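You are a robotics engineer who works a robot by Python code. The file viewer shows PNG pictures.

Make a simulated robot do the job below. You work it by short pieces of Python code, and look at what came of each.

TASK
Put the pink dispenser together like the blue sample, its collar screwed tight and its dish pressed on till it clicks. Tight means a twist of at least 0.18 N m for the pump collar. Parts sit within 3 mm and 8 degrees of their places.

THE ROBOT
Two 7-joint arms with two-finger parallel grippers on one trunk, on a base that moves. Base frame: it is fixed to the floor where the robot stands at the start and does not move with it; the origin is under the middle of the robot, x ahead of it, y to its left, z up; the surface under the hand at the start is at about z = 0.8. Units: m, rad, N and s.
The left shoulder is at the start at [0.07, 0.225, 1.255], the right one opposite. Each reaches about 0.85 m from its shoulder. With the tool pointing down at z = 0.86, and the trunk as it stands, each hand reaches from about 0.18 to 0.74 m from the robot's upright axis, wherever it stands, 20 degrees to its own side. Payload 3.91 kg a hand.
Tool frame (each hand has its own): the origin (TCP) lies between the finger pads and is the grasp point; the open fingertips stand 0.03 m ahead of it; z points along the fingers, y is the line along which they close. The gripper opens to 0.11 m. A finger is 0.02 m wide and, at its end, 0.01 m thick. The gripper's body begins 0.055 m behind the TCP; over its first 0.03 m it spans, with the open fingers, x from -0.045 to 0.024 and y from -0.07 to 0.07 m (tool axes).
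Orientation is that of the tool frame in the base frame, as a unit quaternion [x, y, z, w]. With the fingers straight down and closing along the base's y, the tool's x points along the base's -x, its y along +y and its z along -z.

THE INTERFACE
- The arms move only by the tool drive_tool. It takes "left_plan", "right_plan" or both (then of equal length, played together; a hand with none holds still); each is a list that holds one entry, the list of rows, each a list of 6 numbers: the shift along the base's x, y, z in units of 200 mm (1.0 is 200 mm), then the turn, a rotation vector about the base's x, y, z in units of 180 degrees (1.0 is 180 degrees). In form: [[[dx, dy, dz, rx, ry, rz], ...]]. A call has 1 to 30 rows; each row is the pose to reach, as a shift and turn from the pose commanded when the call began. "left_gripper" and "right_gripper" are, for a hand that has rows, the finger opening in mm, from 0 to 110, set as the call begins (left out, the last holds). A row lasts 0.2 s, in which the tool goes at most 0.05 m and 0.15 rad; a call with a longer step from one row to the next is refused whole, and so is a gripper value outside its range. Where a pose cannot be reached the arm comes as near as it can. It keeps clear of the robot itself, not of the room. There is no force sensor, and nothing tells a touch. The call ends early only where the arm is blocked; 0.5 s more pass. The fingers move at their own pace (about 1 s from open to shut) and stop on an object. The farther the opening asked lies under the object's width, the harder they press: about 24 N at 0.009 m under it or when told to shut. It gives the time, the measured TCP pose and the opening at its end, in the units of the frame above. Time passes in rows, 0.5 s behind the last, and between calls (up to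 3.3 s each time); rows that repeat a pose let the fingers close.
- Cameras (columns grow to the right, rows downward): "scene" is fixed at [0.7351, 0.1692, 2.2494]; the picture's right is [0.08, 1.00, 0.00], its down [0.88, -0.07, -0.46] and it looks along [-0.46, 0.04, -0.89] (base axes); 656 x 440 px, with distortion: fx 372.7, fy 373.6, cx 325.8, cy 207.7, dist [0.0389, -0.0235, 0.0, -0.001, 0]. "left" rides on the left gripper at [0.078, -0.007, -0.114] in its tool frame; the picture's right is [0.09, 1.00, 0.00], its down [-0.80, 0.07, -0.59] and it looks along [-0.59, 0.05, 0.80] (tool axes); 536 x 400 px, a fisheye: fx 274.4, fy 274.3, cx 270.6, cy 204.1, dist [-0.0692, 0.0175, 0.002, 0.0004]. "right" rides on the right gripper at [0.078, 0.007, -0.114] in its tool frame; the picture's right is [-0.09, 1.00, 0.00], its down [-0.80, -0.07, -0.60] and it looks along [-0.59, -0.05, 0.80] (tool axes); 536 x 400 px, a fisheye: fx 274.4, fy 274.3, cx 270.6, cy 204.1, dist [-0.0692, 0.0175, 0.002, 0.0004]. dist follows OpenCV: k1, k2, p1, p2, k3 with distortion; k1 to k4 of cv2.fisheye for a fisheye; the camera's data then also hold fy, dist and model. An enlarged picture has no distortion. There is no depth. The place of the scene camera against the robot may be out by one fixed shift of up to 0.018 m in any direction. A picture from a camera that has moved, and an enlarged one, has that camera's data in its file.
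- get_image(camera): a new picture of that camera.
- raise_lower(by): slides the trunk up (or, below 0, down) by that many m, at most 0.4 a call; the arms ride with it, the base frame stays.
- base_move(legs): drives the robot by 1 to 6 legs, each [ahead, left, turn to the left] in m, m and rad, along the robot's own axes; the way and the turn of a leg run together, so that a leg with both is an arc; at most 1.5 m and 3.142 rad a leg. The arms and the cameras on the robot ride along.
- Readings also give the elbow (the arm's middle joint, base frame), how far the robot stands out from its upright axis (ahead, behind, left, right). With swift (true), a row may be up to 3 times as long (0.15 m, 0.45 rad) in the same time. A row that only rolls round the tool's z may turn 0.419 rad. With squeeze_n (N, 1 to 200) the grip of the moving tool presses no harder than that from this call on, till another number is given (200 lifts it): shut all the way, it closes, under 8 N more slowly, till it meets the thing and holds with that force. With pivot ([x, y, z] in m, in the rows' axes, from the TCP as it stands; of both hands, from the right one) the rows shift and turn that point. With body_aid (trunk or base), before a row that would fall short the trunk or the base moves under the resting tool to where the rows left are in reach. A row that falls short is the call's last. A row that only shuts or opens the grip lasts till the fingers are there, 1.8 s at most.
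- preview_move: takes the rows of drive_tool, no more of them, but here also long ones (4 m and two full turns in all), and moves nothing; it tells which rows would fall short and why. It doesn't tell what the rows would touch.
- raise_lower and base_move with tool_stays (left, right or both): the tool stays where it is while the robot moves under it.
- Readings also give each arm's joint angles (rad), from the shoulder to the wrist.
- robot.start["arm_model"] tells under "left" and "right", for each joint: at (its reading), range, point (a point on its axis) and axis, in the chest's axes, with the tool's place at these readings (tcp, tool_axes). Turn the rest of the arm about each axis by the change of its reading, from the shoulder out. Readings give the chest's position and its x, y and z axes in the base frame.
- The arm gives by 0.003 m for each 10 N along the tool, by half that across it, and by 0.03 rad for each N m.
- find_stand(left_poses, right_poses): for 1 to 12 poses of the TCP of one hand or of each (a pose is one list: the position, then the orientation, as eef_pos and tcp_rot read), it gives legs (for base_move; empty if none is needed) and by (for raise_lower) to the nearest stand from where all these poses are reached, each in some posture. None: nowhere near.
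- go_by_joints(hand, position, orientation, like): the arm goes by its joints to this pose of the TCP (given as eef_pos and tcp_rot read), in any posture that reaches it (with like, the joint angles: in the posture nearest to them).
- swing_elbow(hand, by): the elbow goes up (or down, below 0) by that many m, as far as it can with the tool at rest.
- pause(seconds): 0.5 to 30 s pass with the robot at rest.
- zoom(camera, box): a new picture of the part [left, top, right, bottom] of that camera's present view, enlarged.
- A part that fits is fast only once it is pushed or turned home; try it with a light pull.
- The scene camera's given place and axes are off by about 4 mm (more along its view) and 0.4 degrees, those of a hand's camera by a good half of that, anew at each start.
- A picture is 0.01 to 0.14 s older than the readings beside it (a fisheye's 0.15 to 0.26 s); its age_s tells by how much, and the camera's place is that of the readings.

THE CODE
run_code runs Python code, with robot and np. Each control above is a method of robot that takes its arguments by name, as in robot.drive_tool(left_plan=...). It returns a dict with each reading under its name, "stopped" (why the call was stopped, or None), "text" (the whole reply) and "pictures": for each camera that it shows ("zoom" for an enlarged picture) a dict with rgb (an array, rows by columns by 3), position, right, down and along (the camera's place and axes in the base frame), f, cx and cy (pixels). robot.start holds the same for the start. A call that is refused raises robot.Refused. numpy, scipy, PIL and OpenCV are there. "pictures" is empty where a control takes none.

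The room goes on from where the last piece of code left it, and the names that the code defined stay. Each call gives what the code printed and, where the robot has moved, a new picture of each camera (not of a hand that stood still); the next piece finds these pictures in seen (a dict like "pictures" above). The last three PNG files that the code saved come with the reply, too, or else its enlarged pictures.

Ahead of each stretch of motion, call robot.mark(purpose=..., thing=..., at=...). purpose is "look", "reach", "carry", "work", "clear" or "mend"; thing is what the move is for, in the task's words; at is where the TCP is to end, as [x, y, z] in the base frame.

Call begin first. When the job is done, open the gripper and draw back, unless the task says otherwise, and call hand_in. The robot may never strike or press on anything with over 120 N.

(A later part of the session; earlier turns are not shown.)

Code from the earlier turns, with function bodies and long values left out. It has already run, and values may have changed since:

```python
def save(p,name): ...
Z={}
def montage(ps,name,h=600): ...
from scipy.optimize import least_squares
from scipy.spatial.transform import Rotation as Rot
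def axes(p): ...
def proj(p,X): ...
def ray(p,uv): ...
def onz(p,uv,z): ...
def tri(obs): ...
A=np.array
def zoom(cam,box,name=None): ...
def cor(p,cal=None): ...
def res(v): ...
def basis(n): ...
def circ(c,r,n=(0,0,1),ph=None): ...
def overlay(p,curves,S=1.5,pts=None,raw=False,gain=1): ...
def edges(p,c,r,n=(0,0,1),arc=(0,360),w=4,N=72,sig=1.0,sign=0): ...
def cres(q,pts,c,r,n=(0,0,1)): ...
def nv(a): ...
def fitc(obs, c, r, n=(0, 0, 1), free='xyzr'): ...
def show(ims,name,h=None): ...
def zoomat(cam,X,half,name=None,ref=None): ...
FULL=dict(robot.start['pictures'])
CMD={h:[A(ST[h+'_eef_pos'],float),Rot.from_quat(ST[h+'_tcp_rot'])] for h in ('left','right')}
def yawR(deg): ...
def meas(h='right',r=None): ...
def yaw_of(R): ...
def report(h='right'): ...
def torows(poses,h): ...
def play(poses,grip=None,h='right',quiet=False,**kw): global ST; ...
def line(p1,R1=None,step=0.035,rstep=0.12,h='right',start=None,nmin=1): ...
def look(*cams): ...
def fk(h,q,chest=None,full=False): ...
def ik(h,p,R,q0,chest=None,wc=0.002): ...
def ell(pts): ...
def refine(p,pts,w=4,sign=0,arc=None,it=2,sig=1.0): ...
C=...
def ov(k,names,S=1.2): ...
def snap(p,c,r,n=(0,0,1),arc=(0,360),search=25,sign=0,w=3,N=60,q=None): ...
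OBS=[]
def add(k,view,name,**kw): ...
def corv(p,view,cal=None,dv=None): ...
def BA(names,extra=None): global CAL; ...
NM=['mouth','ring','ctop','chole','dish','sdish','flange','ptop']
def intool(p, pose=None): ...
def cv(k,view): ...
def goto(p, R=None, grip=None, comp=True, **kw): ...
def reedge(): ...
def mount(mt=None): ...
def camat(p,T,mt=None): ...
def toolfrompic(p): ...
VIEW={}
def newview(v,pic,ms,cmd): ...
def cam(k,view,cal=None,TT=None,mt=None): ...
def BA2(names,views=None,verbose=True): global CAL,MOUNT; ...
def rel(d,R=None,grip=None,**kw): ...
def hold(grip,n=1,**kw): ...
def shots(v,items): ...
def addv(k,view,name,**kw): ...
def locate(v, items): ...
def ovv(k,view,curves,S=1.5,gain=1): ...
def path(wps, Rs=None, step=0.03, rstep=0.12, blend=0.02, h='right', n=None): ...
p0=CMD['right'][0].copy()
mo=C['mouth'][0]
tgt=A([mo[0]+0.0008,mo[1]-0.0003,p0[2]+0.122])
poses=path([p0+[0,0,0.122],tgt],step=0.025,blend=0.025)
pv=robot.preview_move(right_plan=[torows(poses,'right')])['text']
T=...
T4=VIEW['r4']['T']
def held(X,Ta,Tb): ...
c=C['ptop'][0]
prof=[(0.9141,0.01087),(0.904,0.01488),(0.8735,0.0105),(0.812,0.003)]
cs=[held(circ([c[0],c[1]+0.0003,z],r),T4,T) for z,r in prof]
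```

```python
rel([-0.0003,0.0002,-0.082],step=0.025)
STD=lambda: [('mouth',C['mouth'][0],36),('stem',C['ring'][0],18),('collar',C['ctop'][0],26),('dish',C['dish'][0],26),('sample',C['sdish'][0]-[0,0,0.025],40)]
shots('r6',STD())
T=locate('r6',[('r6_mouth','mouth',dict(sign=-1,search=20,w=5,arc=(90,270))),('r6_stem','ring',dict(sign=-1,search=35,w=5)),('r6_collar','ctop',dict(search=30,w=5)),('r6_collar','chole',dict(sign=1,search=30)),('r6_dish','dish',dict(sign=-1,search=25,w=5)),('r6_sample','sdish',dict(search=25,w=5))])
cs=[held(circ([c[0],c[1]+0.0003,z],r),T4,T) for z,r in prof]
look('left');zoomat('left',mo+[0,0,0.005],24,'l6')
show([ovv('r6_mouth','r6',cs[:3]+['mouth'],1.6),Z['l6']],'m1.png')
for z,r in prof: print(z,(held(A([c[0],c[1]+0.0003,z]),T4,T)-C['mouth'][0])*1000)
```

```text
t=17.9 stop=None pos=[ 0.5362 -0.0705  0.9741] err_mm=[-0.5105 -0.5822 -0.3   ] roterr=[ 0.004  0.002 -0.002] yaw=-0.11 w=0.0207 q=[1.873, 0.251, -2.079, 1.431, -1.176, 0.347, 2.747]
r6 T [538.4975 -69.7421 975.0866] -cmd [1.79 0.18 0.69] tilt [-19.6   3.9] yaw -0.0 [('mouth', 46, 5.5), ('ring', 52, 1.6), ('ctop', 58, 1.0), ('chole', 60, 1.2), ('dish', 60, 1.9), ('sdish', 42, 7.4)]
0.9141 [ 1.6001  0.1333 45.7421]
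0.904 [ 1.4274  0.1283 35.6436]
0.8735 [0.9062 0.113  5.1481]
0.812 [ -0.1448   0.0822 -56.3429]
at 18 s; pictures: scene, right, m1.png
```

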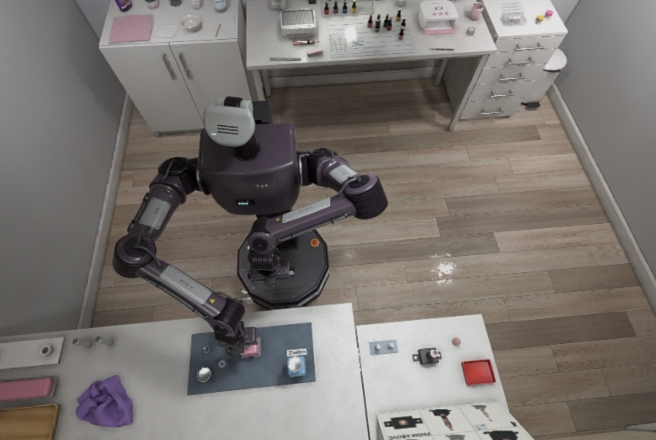

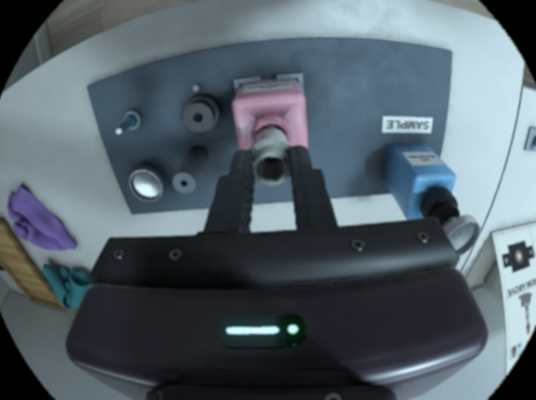

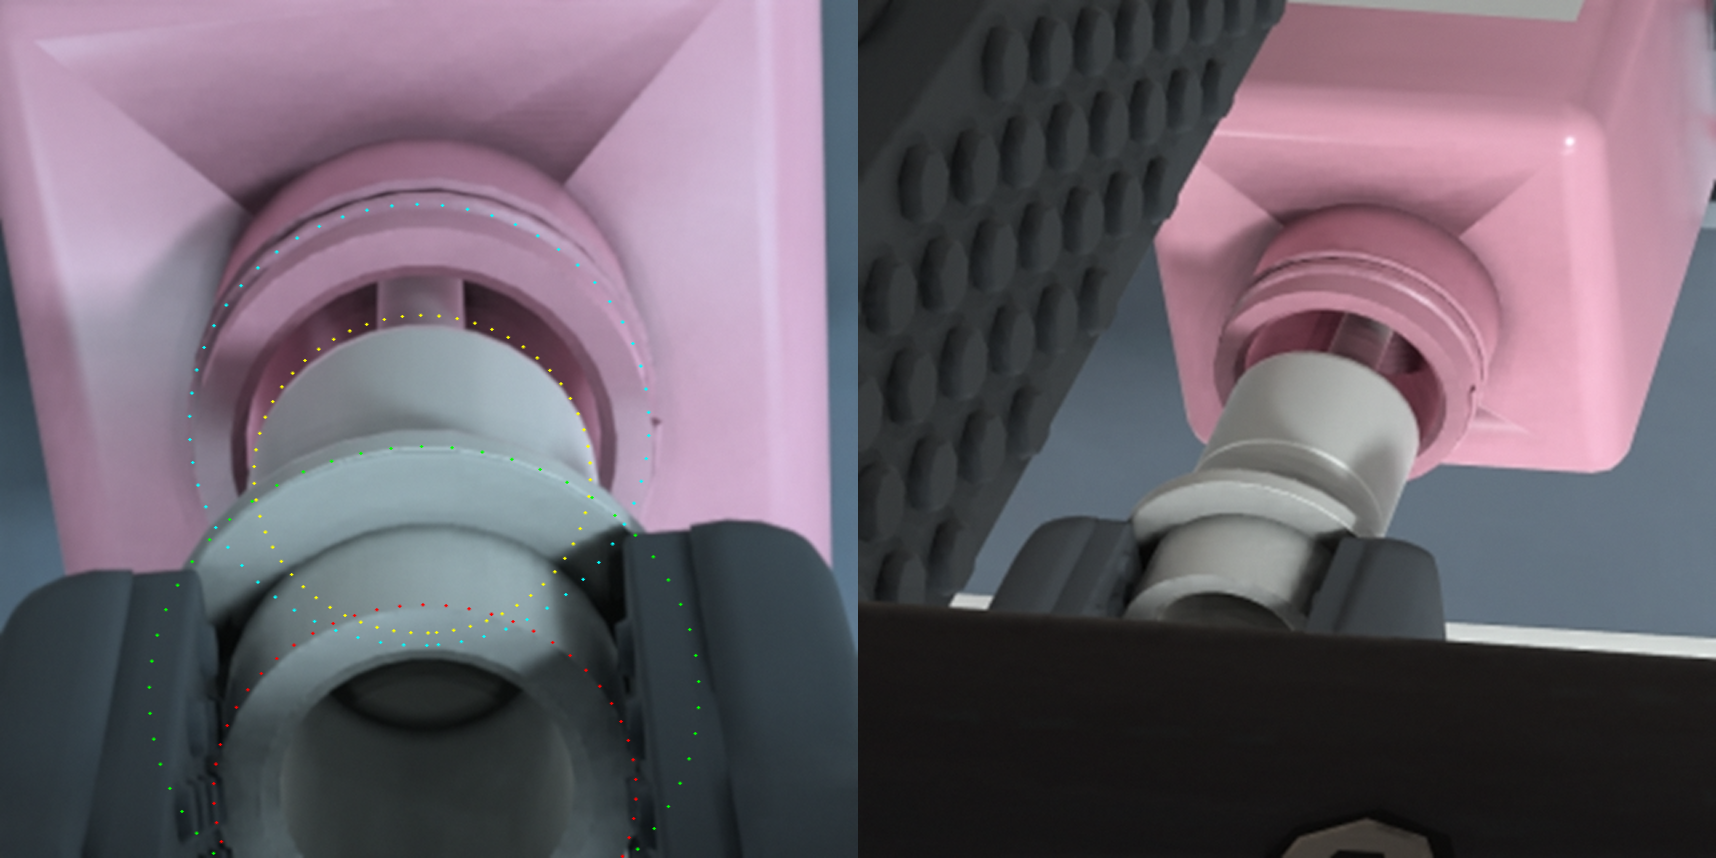

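```python
def reloc(v,items):
    OBS[:]=[o for o in OBS if o[1]!=v]; return locate(v,items)
VIEW['r6']['T']=VIEW['r6']['T0']
base=[('r6_stem','ring',dict(sign=-1,search=35,w=5)),('r6_collar','ctop',dict(search=30,w=5)),('r6_collar','chole',dict(sign=1,search=30)),('r6_dish','dish',dict(sign=-1,search=25,w=5))]
T=reloc('r6',base)
T=reloc('r6',base+[('r6_mouth','mouth',dict(sign=-1,search=3,w=4,arc=(100,260)))])
cs=[held(circ([c[0],c[1]+0.0003,z],r),T4,T) for z,r in prof]
show([ovv('r6_mouth','r6',cs[:3]+['mouth',circ(C['mouth'][0],0.0123),circ(C['mouth'][0]-[0,0,0.001],0.0113)],1.6),ovv('r6_sample','r6',['sdish'],1.6)],'m1.png')
for z,r in prof: print(z,(held(A([c[0],c[1]+0.0003,z]),T4,T)-C['mouth'][0])*1000)
```

```text
r6 T [536.5329 -69.9011 974.1921] -cmd [-0.18  0.02 -0.21] tilt [-4.6  3.3] yaw -0.06 [('ring', 52, 0.2), ('ctop', 58, 0.2), ('chole', 60, 0.2), ('dish', 60, 0.2)]
r6 T [536.5225 -69.7652 973.9592] -cmd [-0.19  0.15 -0.44] tilt [-4.3  2.2] yaw -0.06 [('ring', 52, 0.1), ('ctop', 58, 0.3), ('chole', 60, 0.2), ('dish', 60, 0.3), ('mouth', 39, 0.5)]
0.9141 [-0.0465  0.0743 44.6067]
0.904 [-0.0651  0.0522 34.5067]
0.8735 [-0.1211 -0.0143  4.0068]
0.812 [ -0.234   -0.1486 -57.4929]
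at 18 s; pictures: m1.png
```

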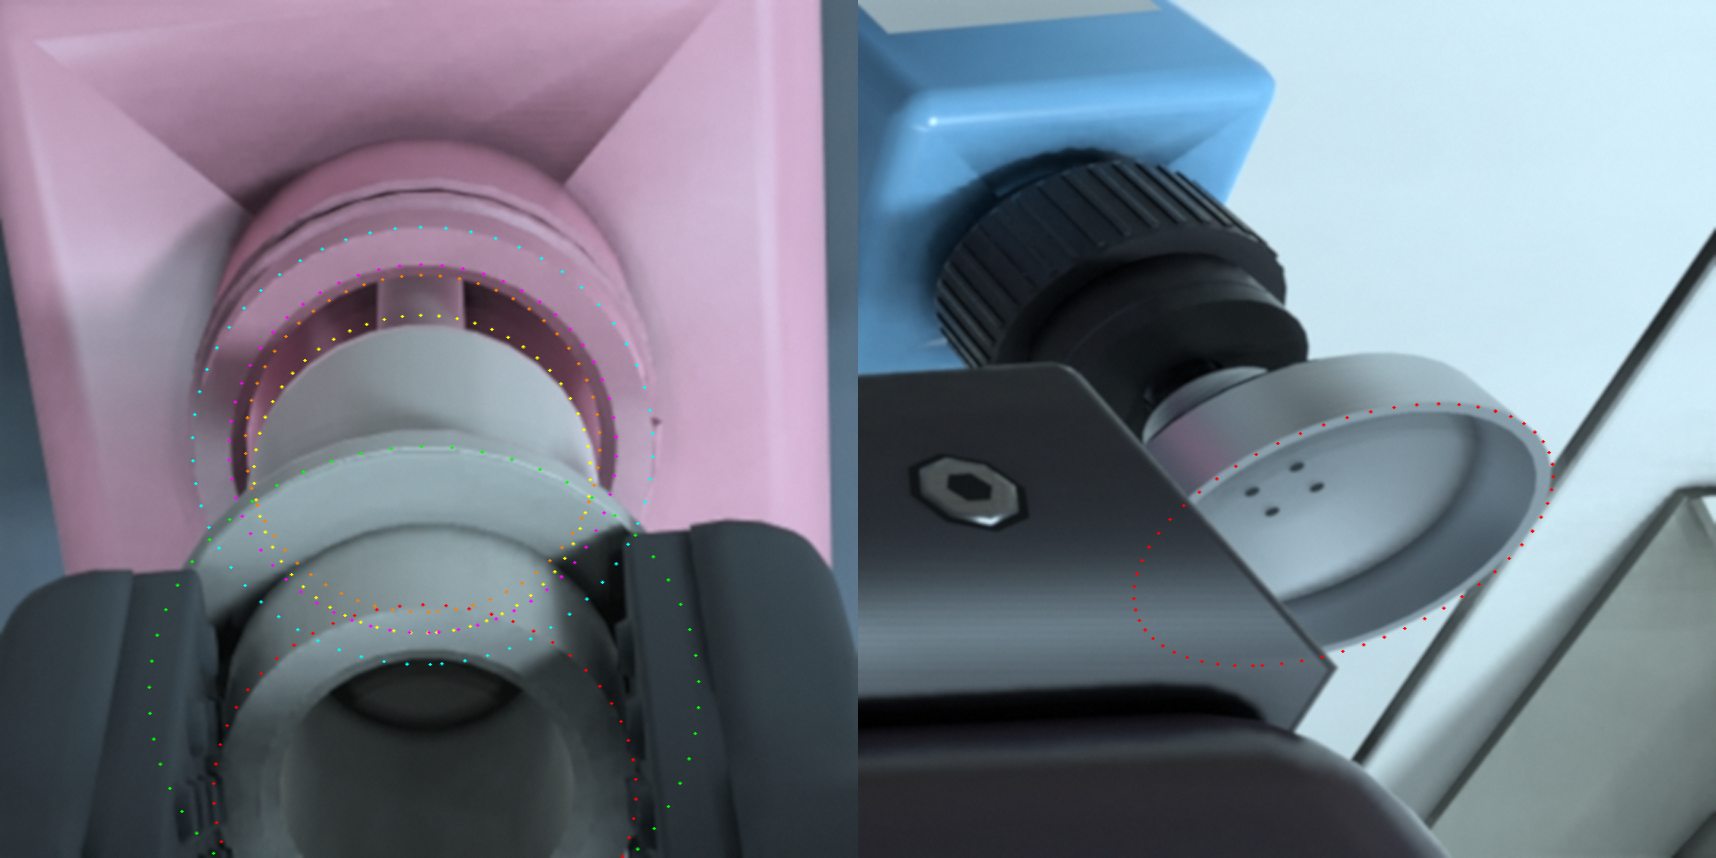

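```python
rel([0,0,-0.033],step=0.01)
shots('r7',STD())
base=lambda v:[(v+'_stem','ring',dict(sign=-1,search=35,w=5)),(v+'_collar','ctop',dict(search=30,w=5)),(v+'_collar','chole',dict(sign=1,search=30)),(v+'_dish','dish',dict(sign=-1,search=25,w=5))]
T=locate('r7',base('r7'))
cs=[held(circ([c[0],c[1]+0.0003,z],r),T4,T) for z,r in prof]
look('left');zoomat('left',mo+[0,0,0.005],24,'l7')
show([ovv('r7_mouth','r7',cs[:2]+['mouth'],1.6),Z['l7']],'m1.png')
for z,r in prof: print(z,(held(A([c[0],c[1]+0.0003,z]),T4,T)-C['mouth'][0])*1000)
```

```text
t=19.2 stop=None pos=[ 0.5368 -0.0706  0.9414] err_mm=[ 0.0895 -0.6822  0.    ] roterr=[ 0.004  0.002 -0.002] yaw=-0.11 w=0.0207 q=[1.805, 0.243, -2.096, 1.403, -1.138, 0.298, 2.74]
r7 T [536.7445 -69.8335 941.8124] -cmd [0.03 0.08 0.41] tilt [-4.6  2.8] yaw -0.05 [('ring', 52, 0.2), ('ctop', 60, 0.3), ('chole', 60, 0.3), ('dish', 60, 0.2)]
0.9141 [ 0.1698  0.0186 12.4599]
0.904 [0.1486 0.0026 2.36  ]
0.8735 [  0.0845  -0.046  -28.1399]
0.812 [ -0.0447  -0.144  -89.6397]
at 19 s; pictures: scene, right, m1.png
```

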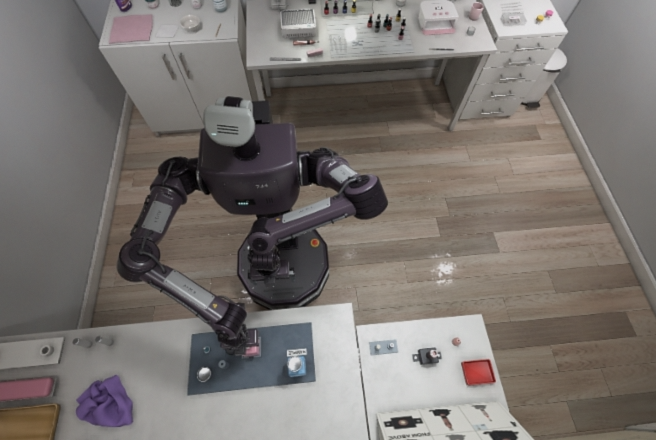

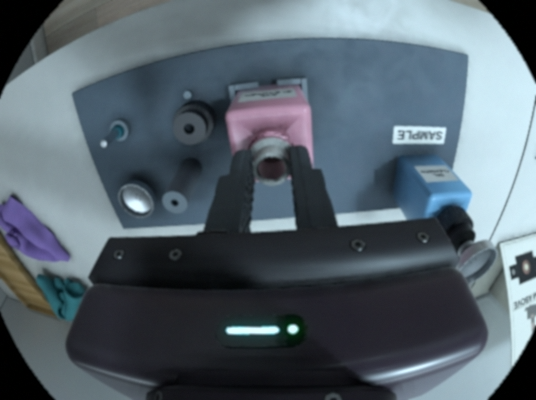

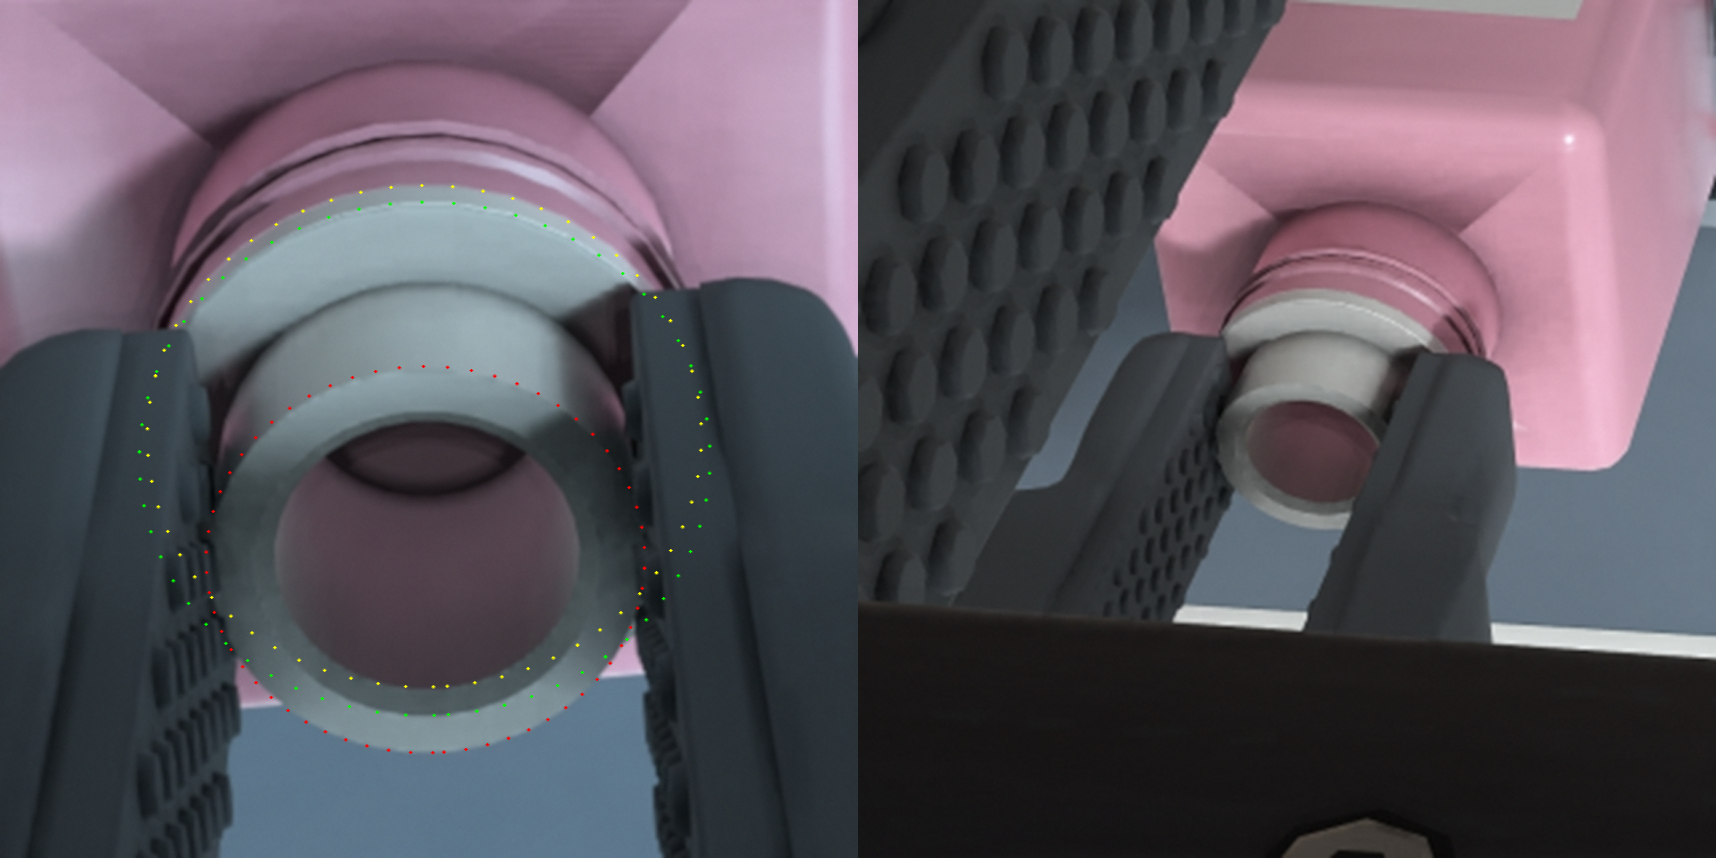

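```python
BA2(NM)
rg_=C['ring'][0]
C['stem']=[A([rg_[0],rg_[1],0.8487]),0.0043]
def sp(z,r,c=None): c=rg_ if c is None else c; return circ([c[0],c[1],z],r)
cs=[sp(0.8487,0.003),sp(0.8477,0.0042),sp(0.8205,0.0042),sp(0.8205,0.0068),sp(0.8075,0.012)]
show([ovv('r3_stem','r3',cs,1.3),ovv('r7_stem','r7',cs,1.3),ovv('l1','l0',cs,1.3)],'m1.png',650)
cc=C['ctop'][0]
cs=[sp(cc[2],0.0155,cc),sp(0.825,0.0155,cc),sp(0.825,0.0198,cc),sp(0.8075,0.0198,cc),circ([0.5072,-0.1448,0.8155],0.004)]
show([ovv('r7_collar','r7',cs,1.5,gain=1.5),ovv('r4','r0',cs,1.5,gain=1.5)],'m2.png')
sc=C['sdish'][0]
cs=[sp(0.9235,0.0155,sc),sp(0.912,0.0155,sc),sp(0.912,0.0198,sc),sp(0.8945,0.0198,sc),sp(sc[2],0.023,sc),sp(sc[2]-0.011,0.023,sc),sp(0.931,0.008,sc)]
show([ovv('r3_sample','r3',cs,1.5,gain=1.8),ovv('r1_sample','r1',cs,1.5,gain=1.8)],'m3.png')
```

```text
r0 [ 463.2443 -348.663  1140.8685] [array([ 0.2,  0. , -0.9]), array([-0.8, -0.7, -0.7])] rot-last [-1.2 -0.9  1. ] tilt [-1.1  0.8]
r1 [ 549.131  -212.5483 1032.1421] [array([ 0.3, -0.3, -0.7]), array([ 0.2, -0.3, -1.1])] rot-last [ 0.6 -0.9  0.2] tilt [2.9 0.6]
r2 [ 587.1148 -159.3792 1029.6255] [array([ 2. ,  0.3, -1.1]), array([ 1.9, -0.1,  0. ]), array([ 0.7,  0.2, -0.4])] rot-last [ 2.9 -0.6 -1.8] tilt [0.6 2.9]
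r3 [ 585.4885 -160.1285  941.0332] [array([-1. , -1. ,  0.8]), array([-0. , -0.2, -0.1]), array([-0.8, -0.2,  1.1])] rot-last [ 5.8  5.2 -1.6] tilt [-5.2  2.8]
r4 [ 587.5562 -159.3436  935.3566] [array([ 0.7, -0. ,  1. ]), array([-0. , -0.1,  0.7]), array([-0.4,  0.1,  1. ])] rot-last [ 4.4  1.9 -1.9] tilt [-1.9  4.4]
r5 [ 537.1335  -70.2345 1056.519 ] [array([-1.9,  1.6,  0.4]), array([ 0.1, -0.2,  0.3]), array([ 0.1, -0.1,  0.1])] rot-last [ 3.8  2.3 -1.7] tilt [-2.3  3.8]
r6 [536.5977 -69.9944 973.8056] [array([ 0.5,  0.6, -1.2]), array([ 0.4,  0.5, -0.3]), array([-0.1, -0.1, -0.6])] rot-last [ 2.8  3.5 -1.6] tilt [-3.5  2.8]
r7 [536.7596 -70.0357 941.5618] [array([-0.8, -0.1,  0.2]), array([-0. ,  0.6,  0.2]), array([ 0. , -0.1,  0.2])] rot-last [ 3.   3.2 -1.4] tilt [-3.2  3. ]
mouth [536.26 -70.04 907.69  14.6 ] [('r2_mouth', 0.3), ('r1_mouth', 0.3), ('r0_mouth', 0.2), ('s2', 0.2), ('l2', 0.1), ('r3_mouth', 0.8), ('r4_mouth', 0.3), ('r5_mouth', 0.3), ('r6_mouth', 0.6)]
ring [ 527.88 -230.03  815.31   11.97] [('r2_stem', 0.2), ('r1_stem', 0.1), ('r0_stem', 0.3), ('s1', 0.2), ('l1', 0.2), ('r3_stem', 0.2), ('r4_stem', 0.3), ('r5_stem', 0.2), ('r6_stem', 0.2), ('r7_stem', 0.2)]
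ctop [ 534.09 -142.21  836.05   15.48] [('r2_collar', 0.3), ('r1_collar', 0.2), ('r4', 0.1), ('s2', 0.1), ('r3_collar', 0.3), ('r4_collar', 0.2), ('r5_collar', 0.2), ('r6_collar', 0.3), ('r7_collar', 0.2)]
chole [ 534.07 -142.21  836.08    5.1 ] [('r2_collar', 0.2), ('r1_collar', 0.2), ('r4', 0.3), ('s2', 0.2), ('r3_collar', 0.4), ('r4_collar', 0.1), ('r5_collar', 0.1), ('r6_collar', 0.2), ('r7_collar', 0.2)]
dish [ 609.24 -230.2   830.49   23.01] [('r2_dish', 0.1), ('r1_dish', 0.1), ('r6', 0.2), ('s5', 0.2), ('r3_dish', 0.2), ('r4_dish', 0.2), ('r5_dish', 0.1), ('r6_dish', 0.2), ('r7_dish', 0.2)]
sdish [614.71  90.67 953.84  22.98] [('r2_sample', 0.1), ('r1_sample', 0.1), ('r5', 0.2), ('s3', 0.1), ('r5_sample', 0.1)]
flange [ 587.14 -159.4   903.85   14.88] [('r2_pump', 0.5), ('r1_pump', 0.4), ('s4', 0.4), ('r3_pump', 0.6)]
ptop [ 587.16 -159.55  914.04   10.86] [('r2_pump', 0.4), ('r1_pump', 0.2), ('s4', 0.4), ('r3_pump', 0.7)]
{'scene': array([-0.6,  4.3, -0.7,  5.7,  1.6,  3.4]), 'left': array([ 2.9,  0.5,  0. ,  1.5, -1.3, -1.8]), 'right': array([ 0.3, -2.8, -2.3, -0.2,  1.7,  1.2]), 'none': array([0., 0., 0., 0., 0., 0.])} 0.0008200936196088416
at 19 s; pictures: m1.png, m2.png, m3.png
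```

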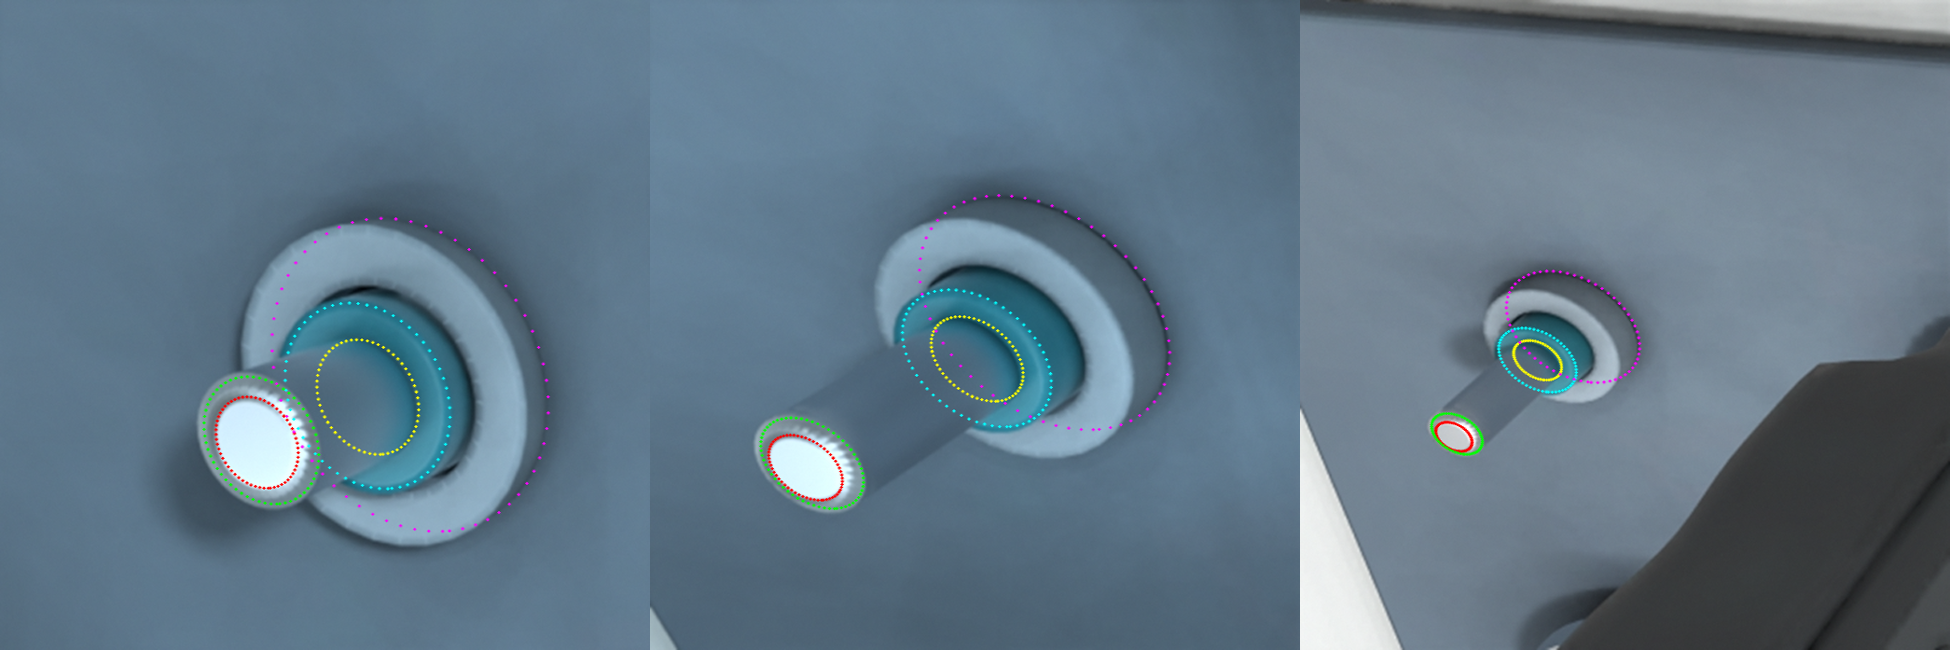

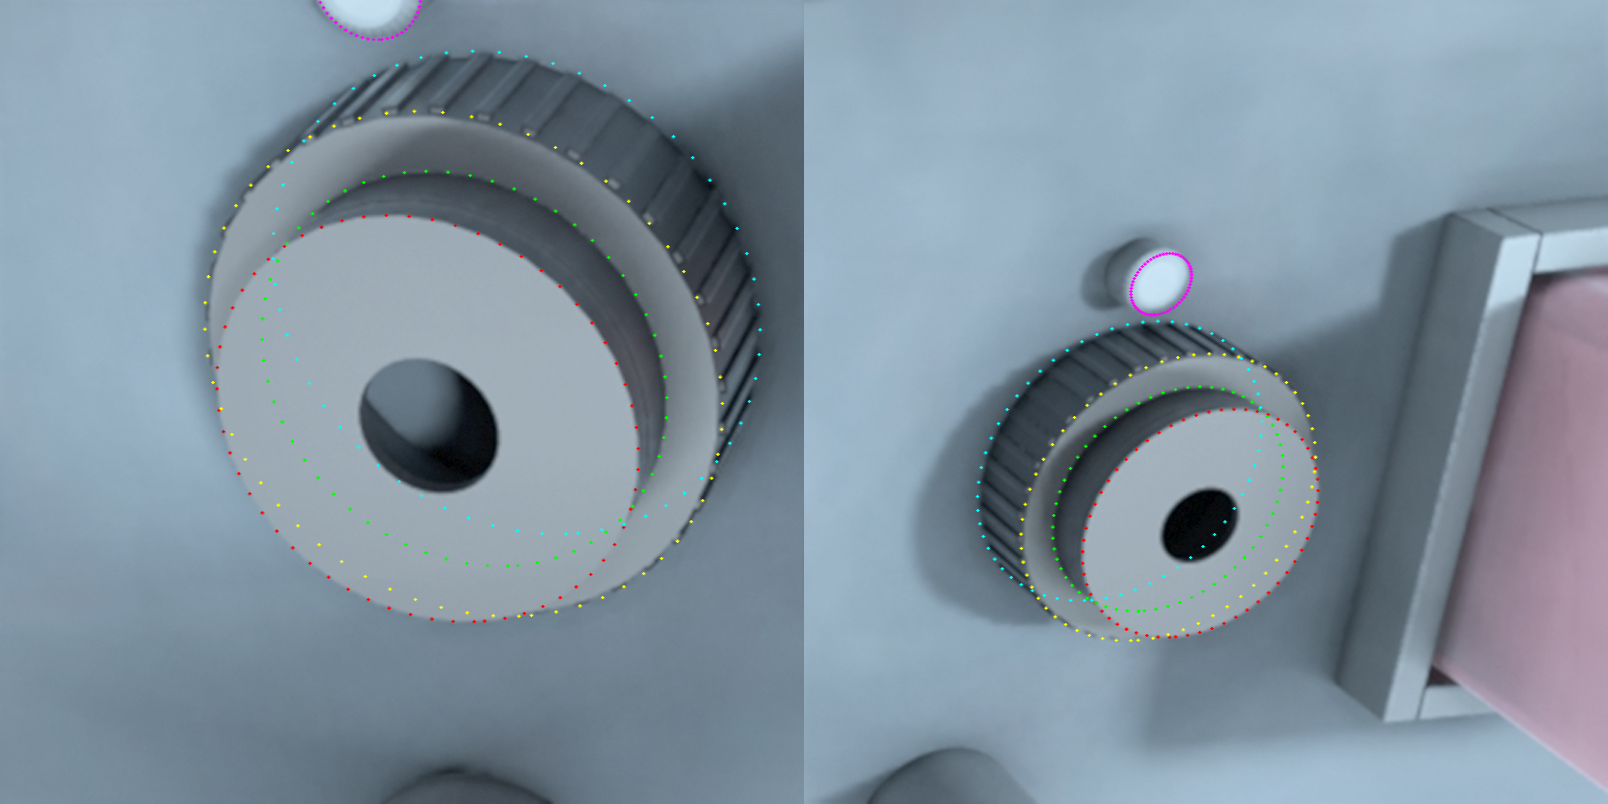

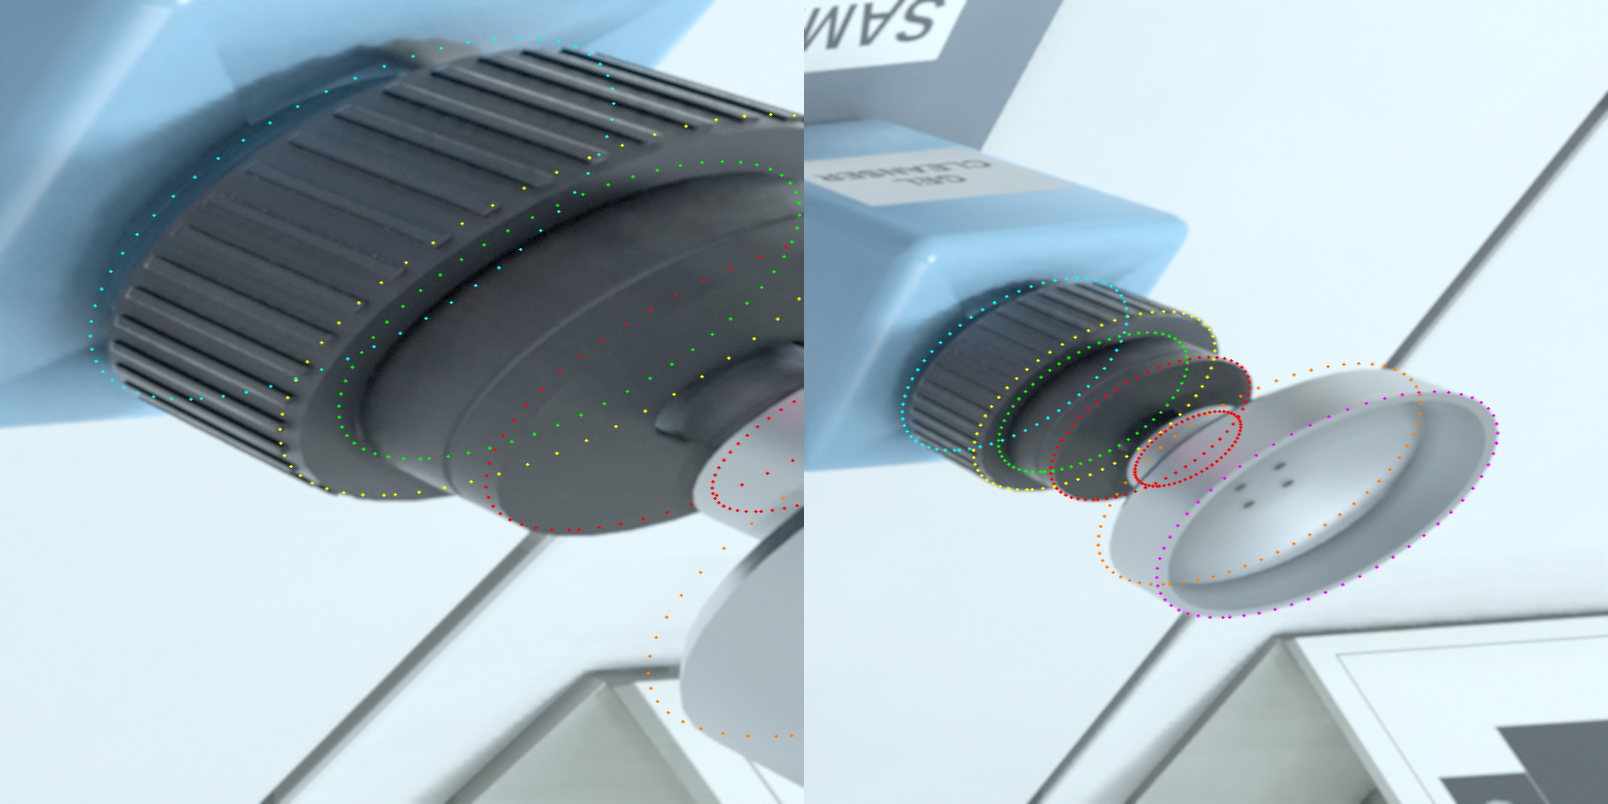

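```python
def sstep(k,a,b): 
    t=np.clip((k-a)/(b-a),0,1); return 0.6*t+0.4*(3*t*t-2*t**3)
def checked(poses,**kw):
    pv=robot.preview_move(right_plan=[torows(poses,'right')])['text']
    if 'every row' not in pv: print(pv); raise SystemExit
    P_=[tuple(CMD['right'])]+list(poses)
    assert max(np.linalg.norm(b[0]-a[0]) for a,b in zip(P_,P_[1:]))<0.05
    return play(poses,**kw)
p0=CMD['right'][0].copy(); rg_=C['ring'][0]
g=A([rg_[0],rg_[1],0.8645])
robot.mark(purpose='clear',thing='pump body',at=list(map(float,p0+[0,0,0.035])))
hold(32)
robot.mark(purpose='reach',thing='piston',at=list(map(float,g)))
poses=path([p0+[0,0,0.035],[g[0],g[1],0.925],g],Rs=lambda k:yawR(60*sstep(k,0.08,0.85)),blend=0.03,n=15)
checked(poses)
C['stand']=[A([0.5872,-0.1595,0.8735]),0.012]
shots('r8',[('mouth',C['mouth'][0],36),('stem',C['ring'][0]+[0,0,0.02],36),('collar',C['ctop'][0],30),('dish',C['dish'][0],36),('stand',C['stand'][0],30)])
show([ovv('r8_stem','r8',['ring','stem']),ovv('r8_mouth','r8',['mouth'])],'m1.png');show([ovv('r8_collar','r8',['ctop','chole']),ovv('r8_dish','r8',['dish']),ovv('r8_stand','r8',['stand'])],'m2.png',650)
```

```text
t=20.0 stop=None pos=[ 0.537  -0.0701  0.9415] err_mm=[ 0.2895 -0.1822  0.1   ] roterr=[-0.002  0.004 -0.004] yaw=-0.23 w=0.0313 q=[1.805, 0.232, -2.098, 1.395, -1.145, 0.302, 2.74]
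t=24.0 stop=None pos=[ 0.5285 -0.2308  0.8635] err_mm=[ 0.616  -0.7729 -1.    ] roterr=[-0.002   0.0035  0.    ] yaw=60.00 w=0.0313 q=[1.689, 0.6, -2.199, 1.461, -1.021, 0.152, 1.4]
at 24 s; pictures: scene, right, m1.png, m2.png
```

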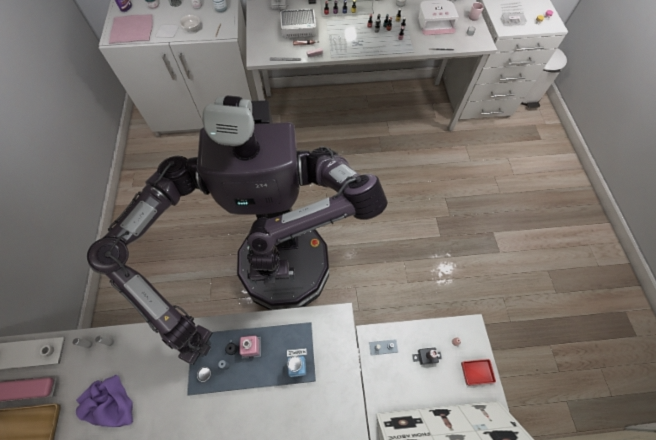

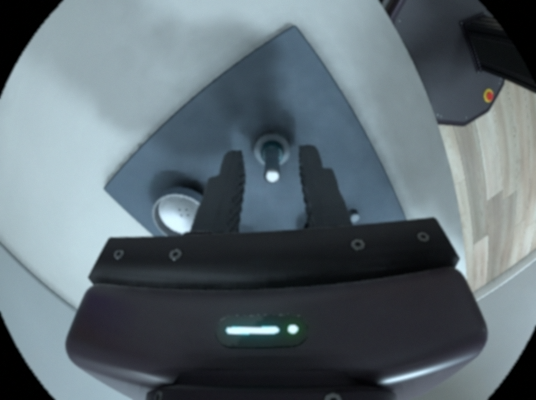

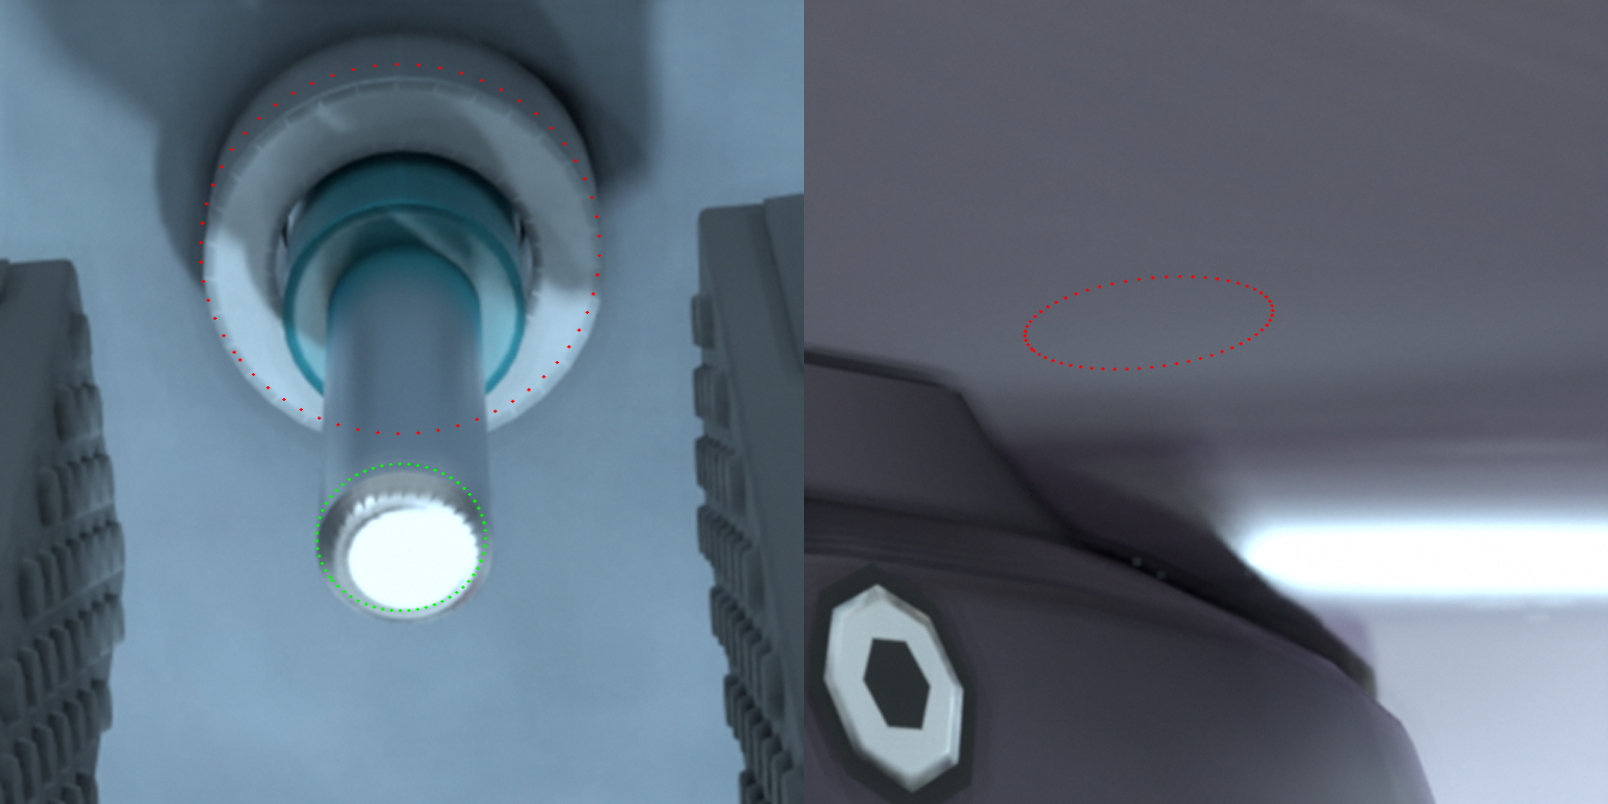

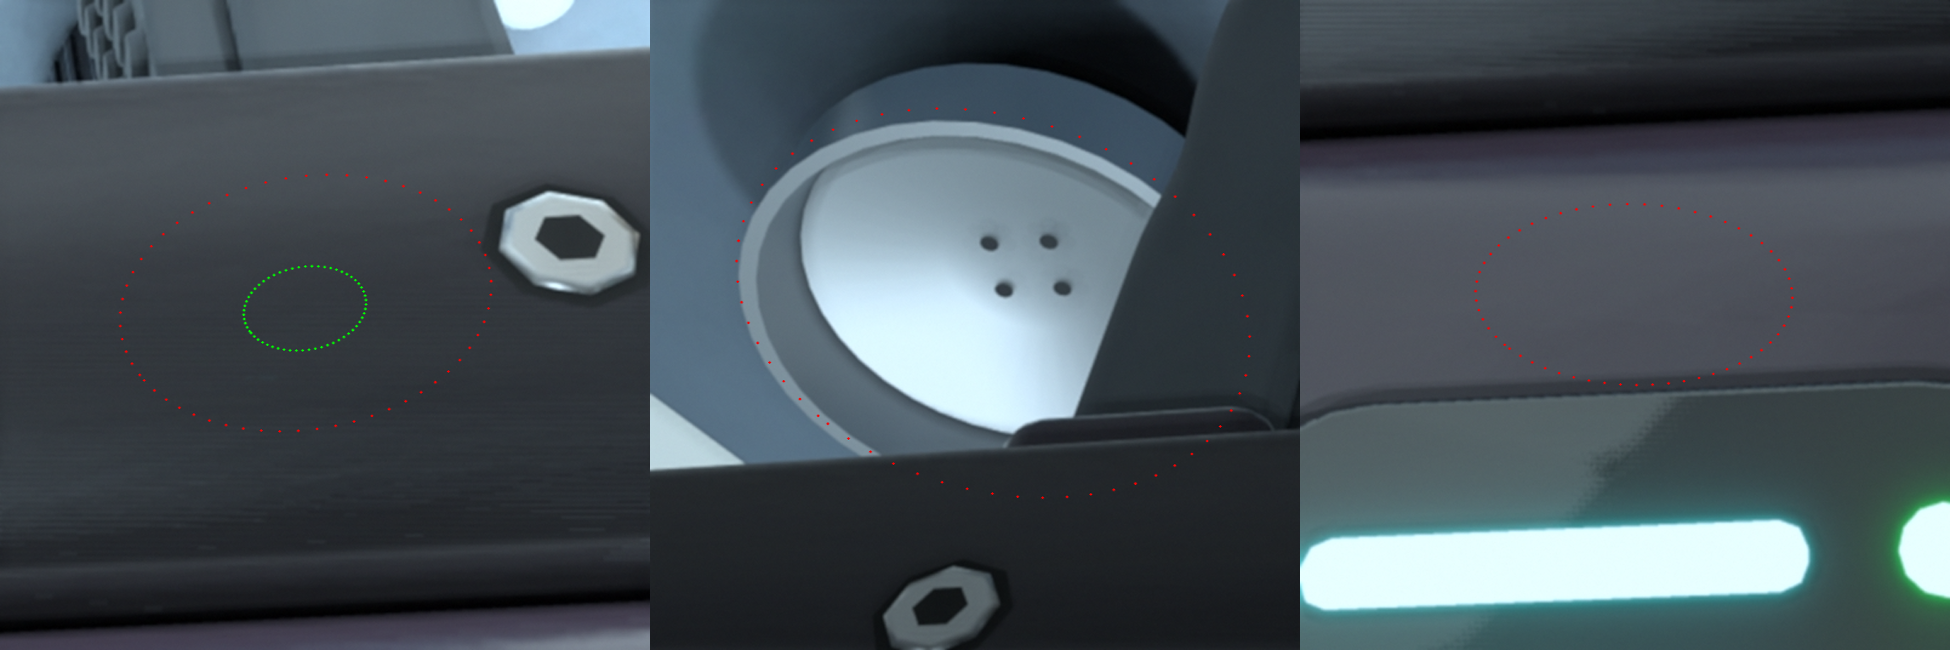

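```python
hold(0)
shots('r9',[('stem',C['ring'][0]+[0,0,0.02],36),('dish',C['dish'][0],36)])
T=locate('r9',[('r9_stem','ring',dict(sign=-1,search=15,w=4,arc=(150,330))),('r9_dish','dish',dict(sign=-1,search=20,w=5,arc=(200,340)))])
look('left','scene');zoomat('left',mo+[0,0,0.005],22,'l9');zoomat('scene',mo+[0,0,0.005],16,'s9')
cs=[sp(0.8487,0.003),sp(0.8475,0.0045),sp(0.8205,0.0045),sp(0.8205,0.007)]
show([ovv('r9_stem','r9',['ring']+cs),ovv('r9_dish','r9',['dish'])],'m1.png')
mo=C['mouth'][0]
cs2=[sp(0.9197,0.01086,mo),sp(0.9097,0.01488,mo),sp(0.9197,0.0083,mo)]
show([ovv('l9','l0',cs2),ovv('s9','s',cs2)],'m2.png')
print(T[1].inv().apply(C['stem'][0]-T[0])*1000)
```

```text
t=25.0 stop=None pos=[ 0.5287 -0.2303  0.8635] err_mm=[ 0.816  -0.2729 -1.    ] roterr=[-0.002   0.0035  0.    ] yaw=60.00 w=0.0079 q=[1.688, 0.599, -2.199, 1.459, -1.023, 0.154, 1.4]
r9 T [ 528.4586 -229.4288  864.275 ] -cmd [ 0.57  0.6  -0.22] tilt [-3.8 -0.1] yaw 59.77 [('ring', 54, 0.3), ('dish', 60, 0.2)]
[ 0.7748  0.1454 15.5772]
at 25 s; pictures: scene, right, m1.png, m2.png
```

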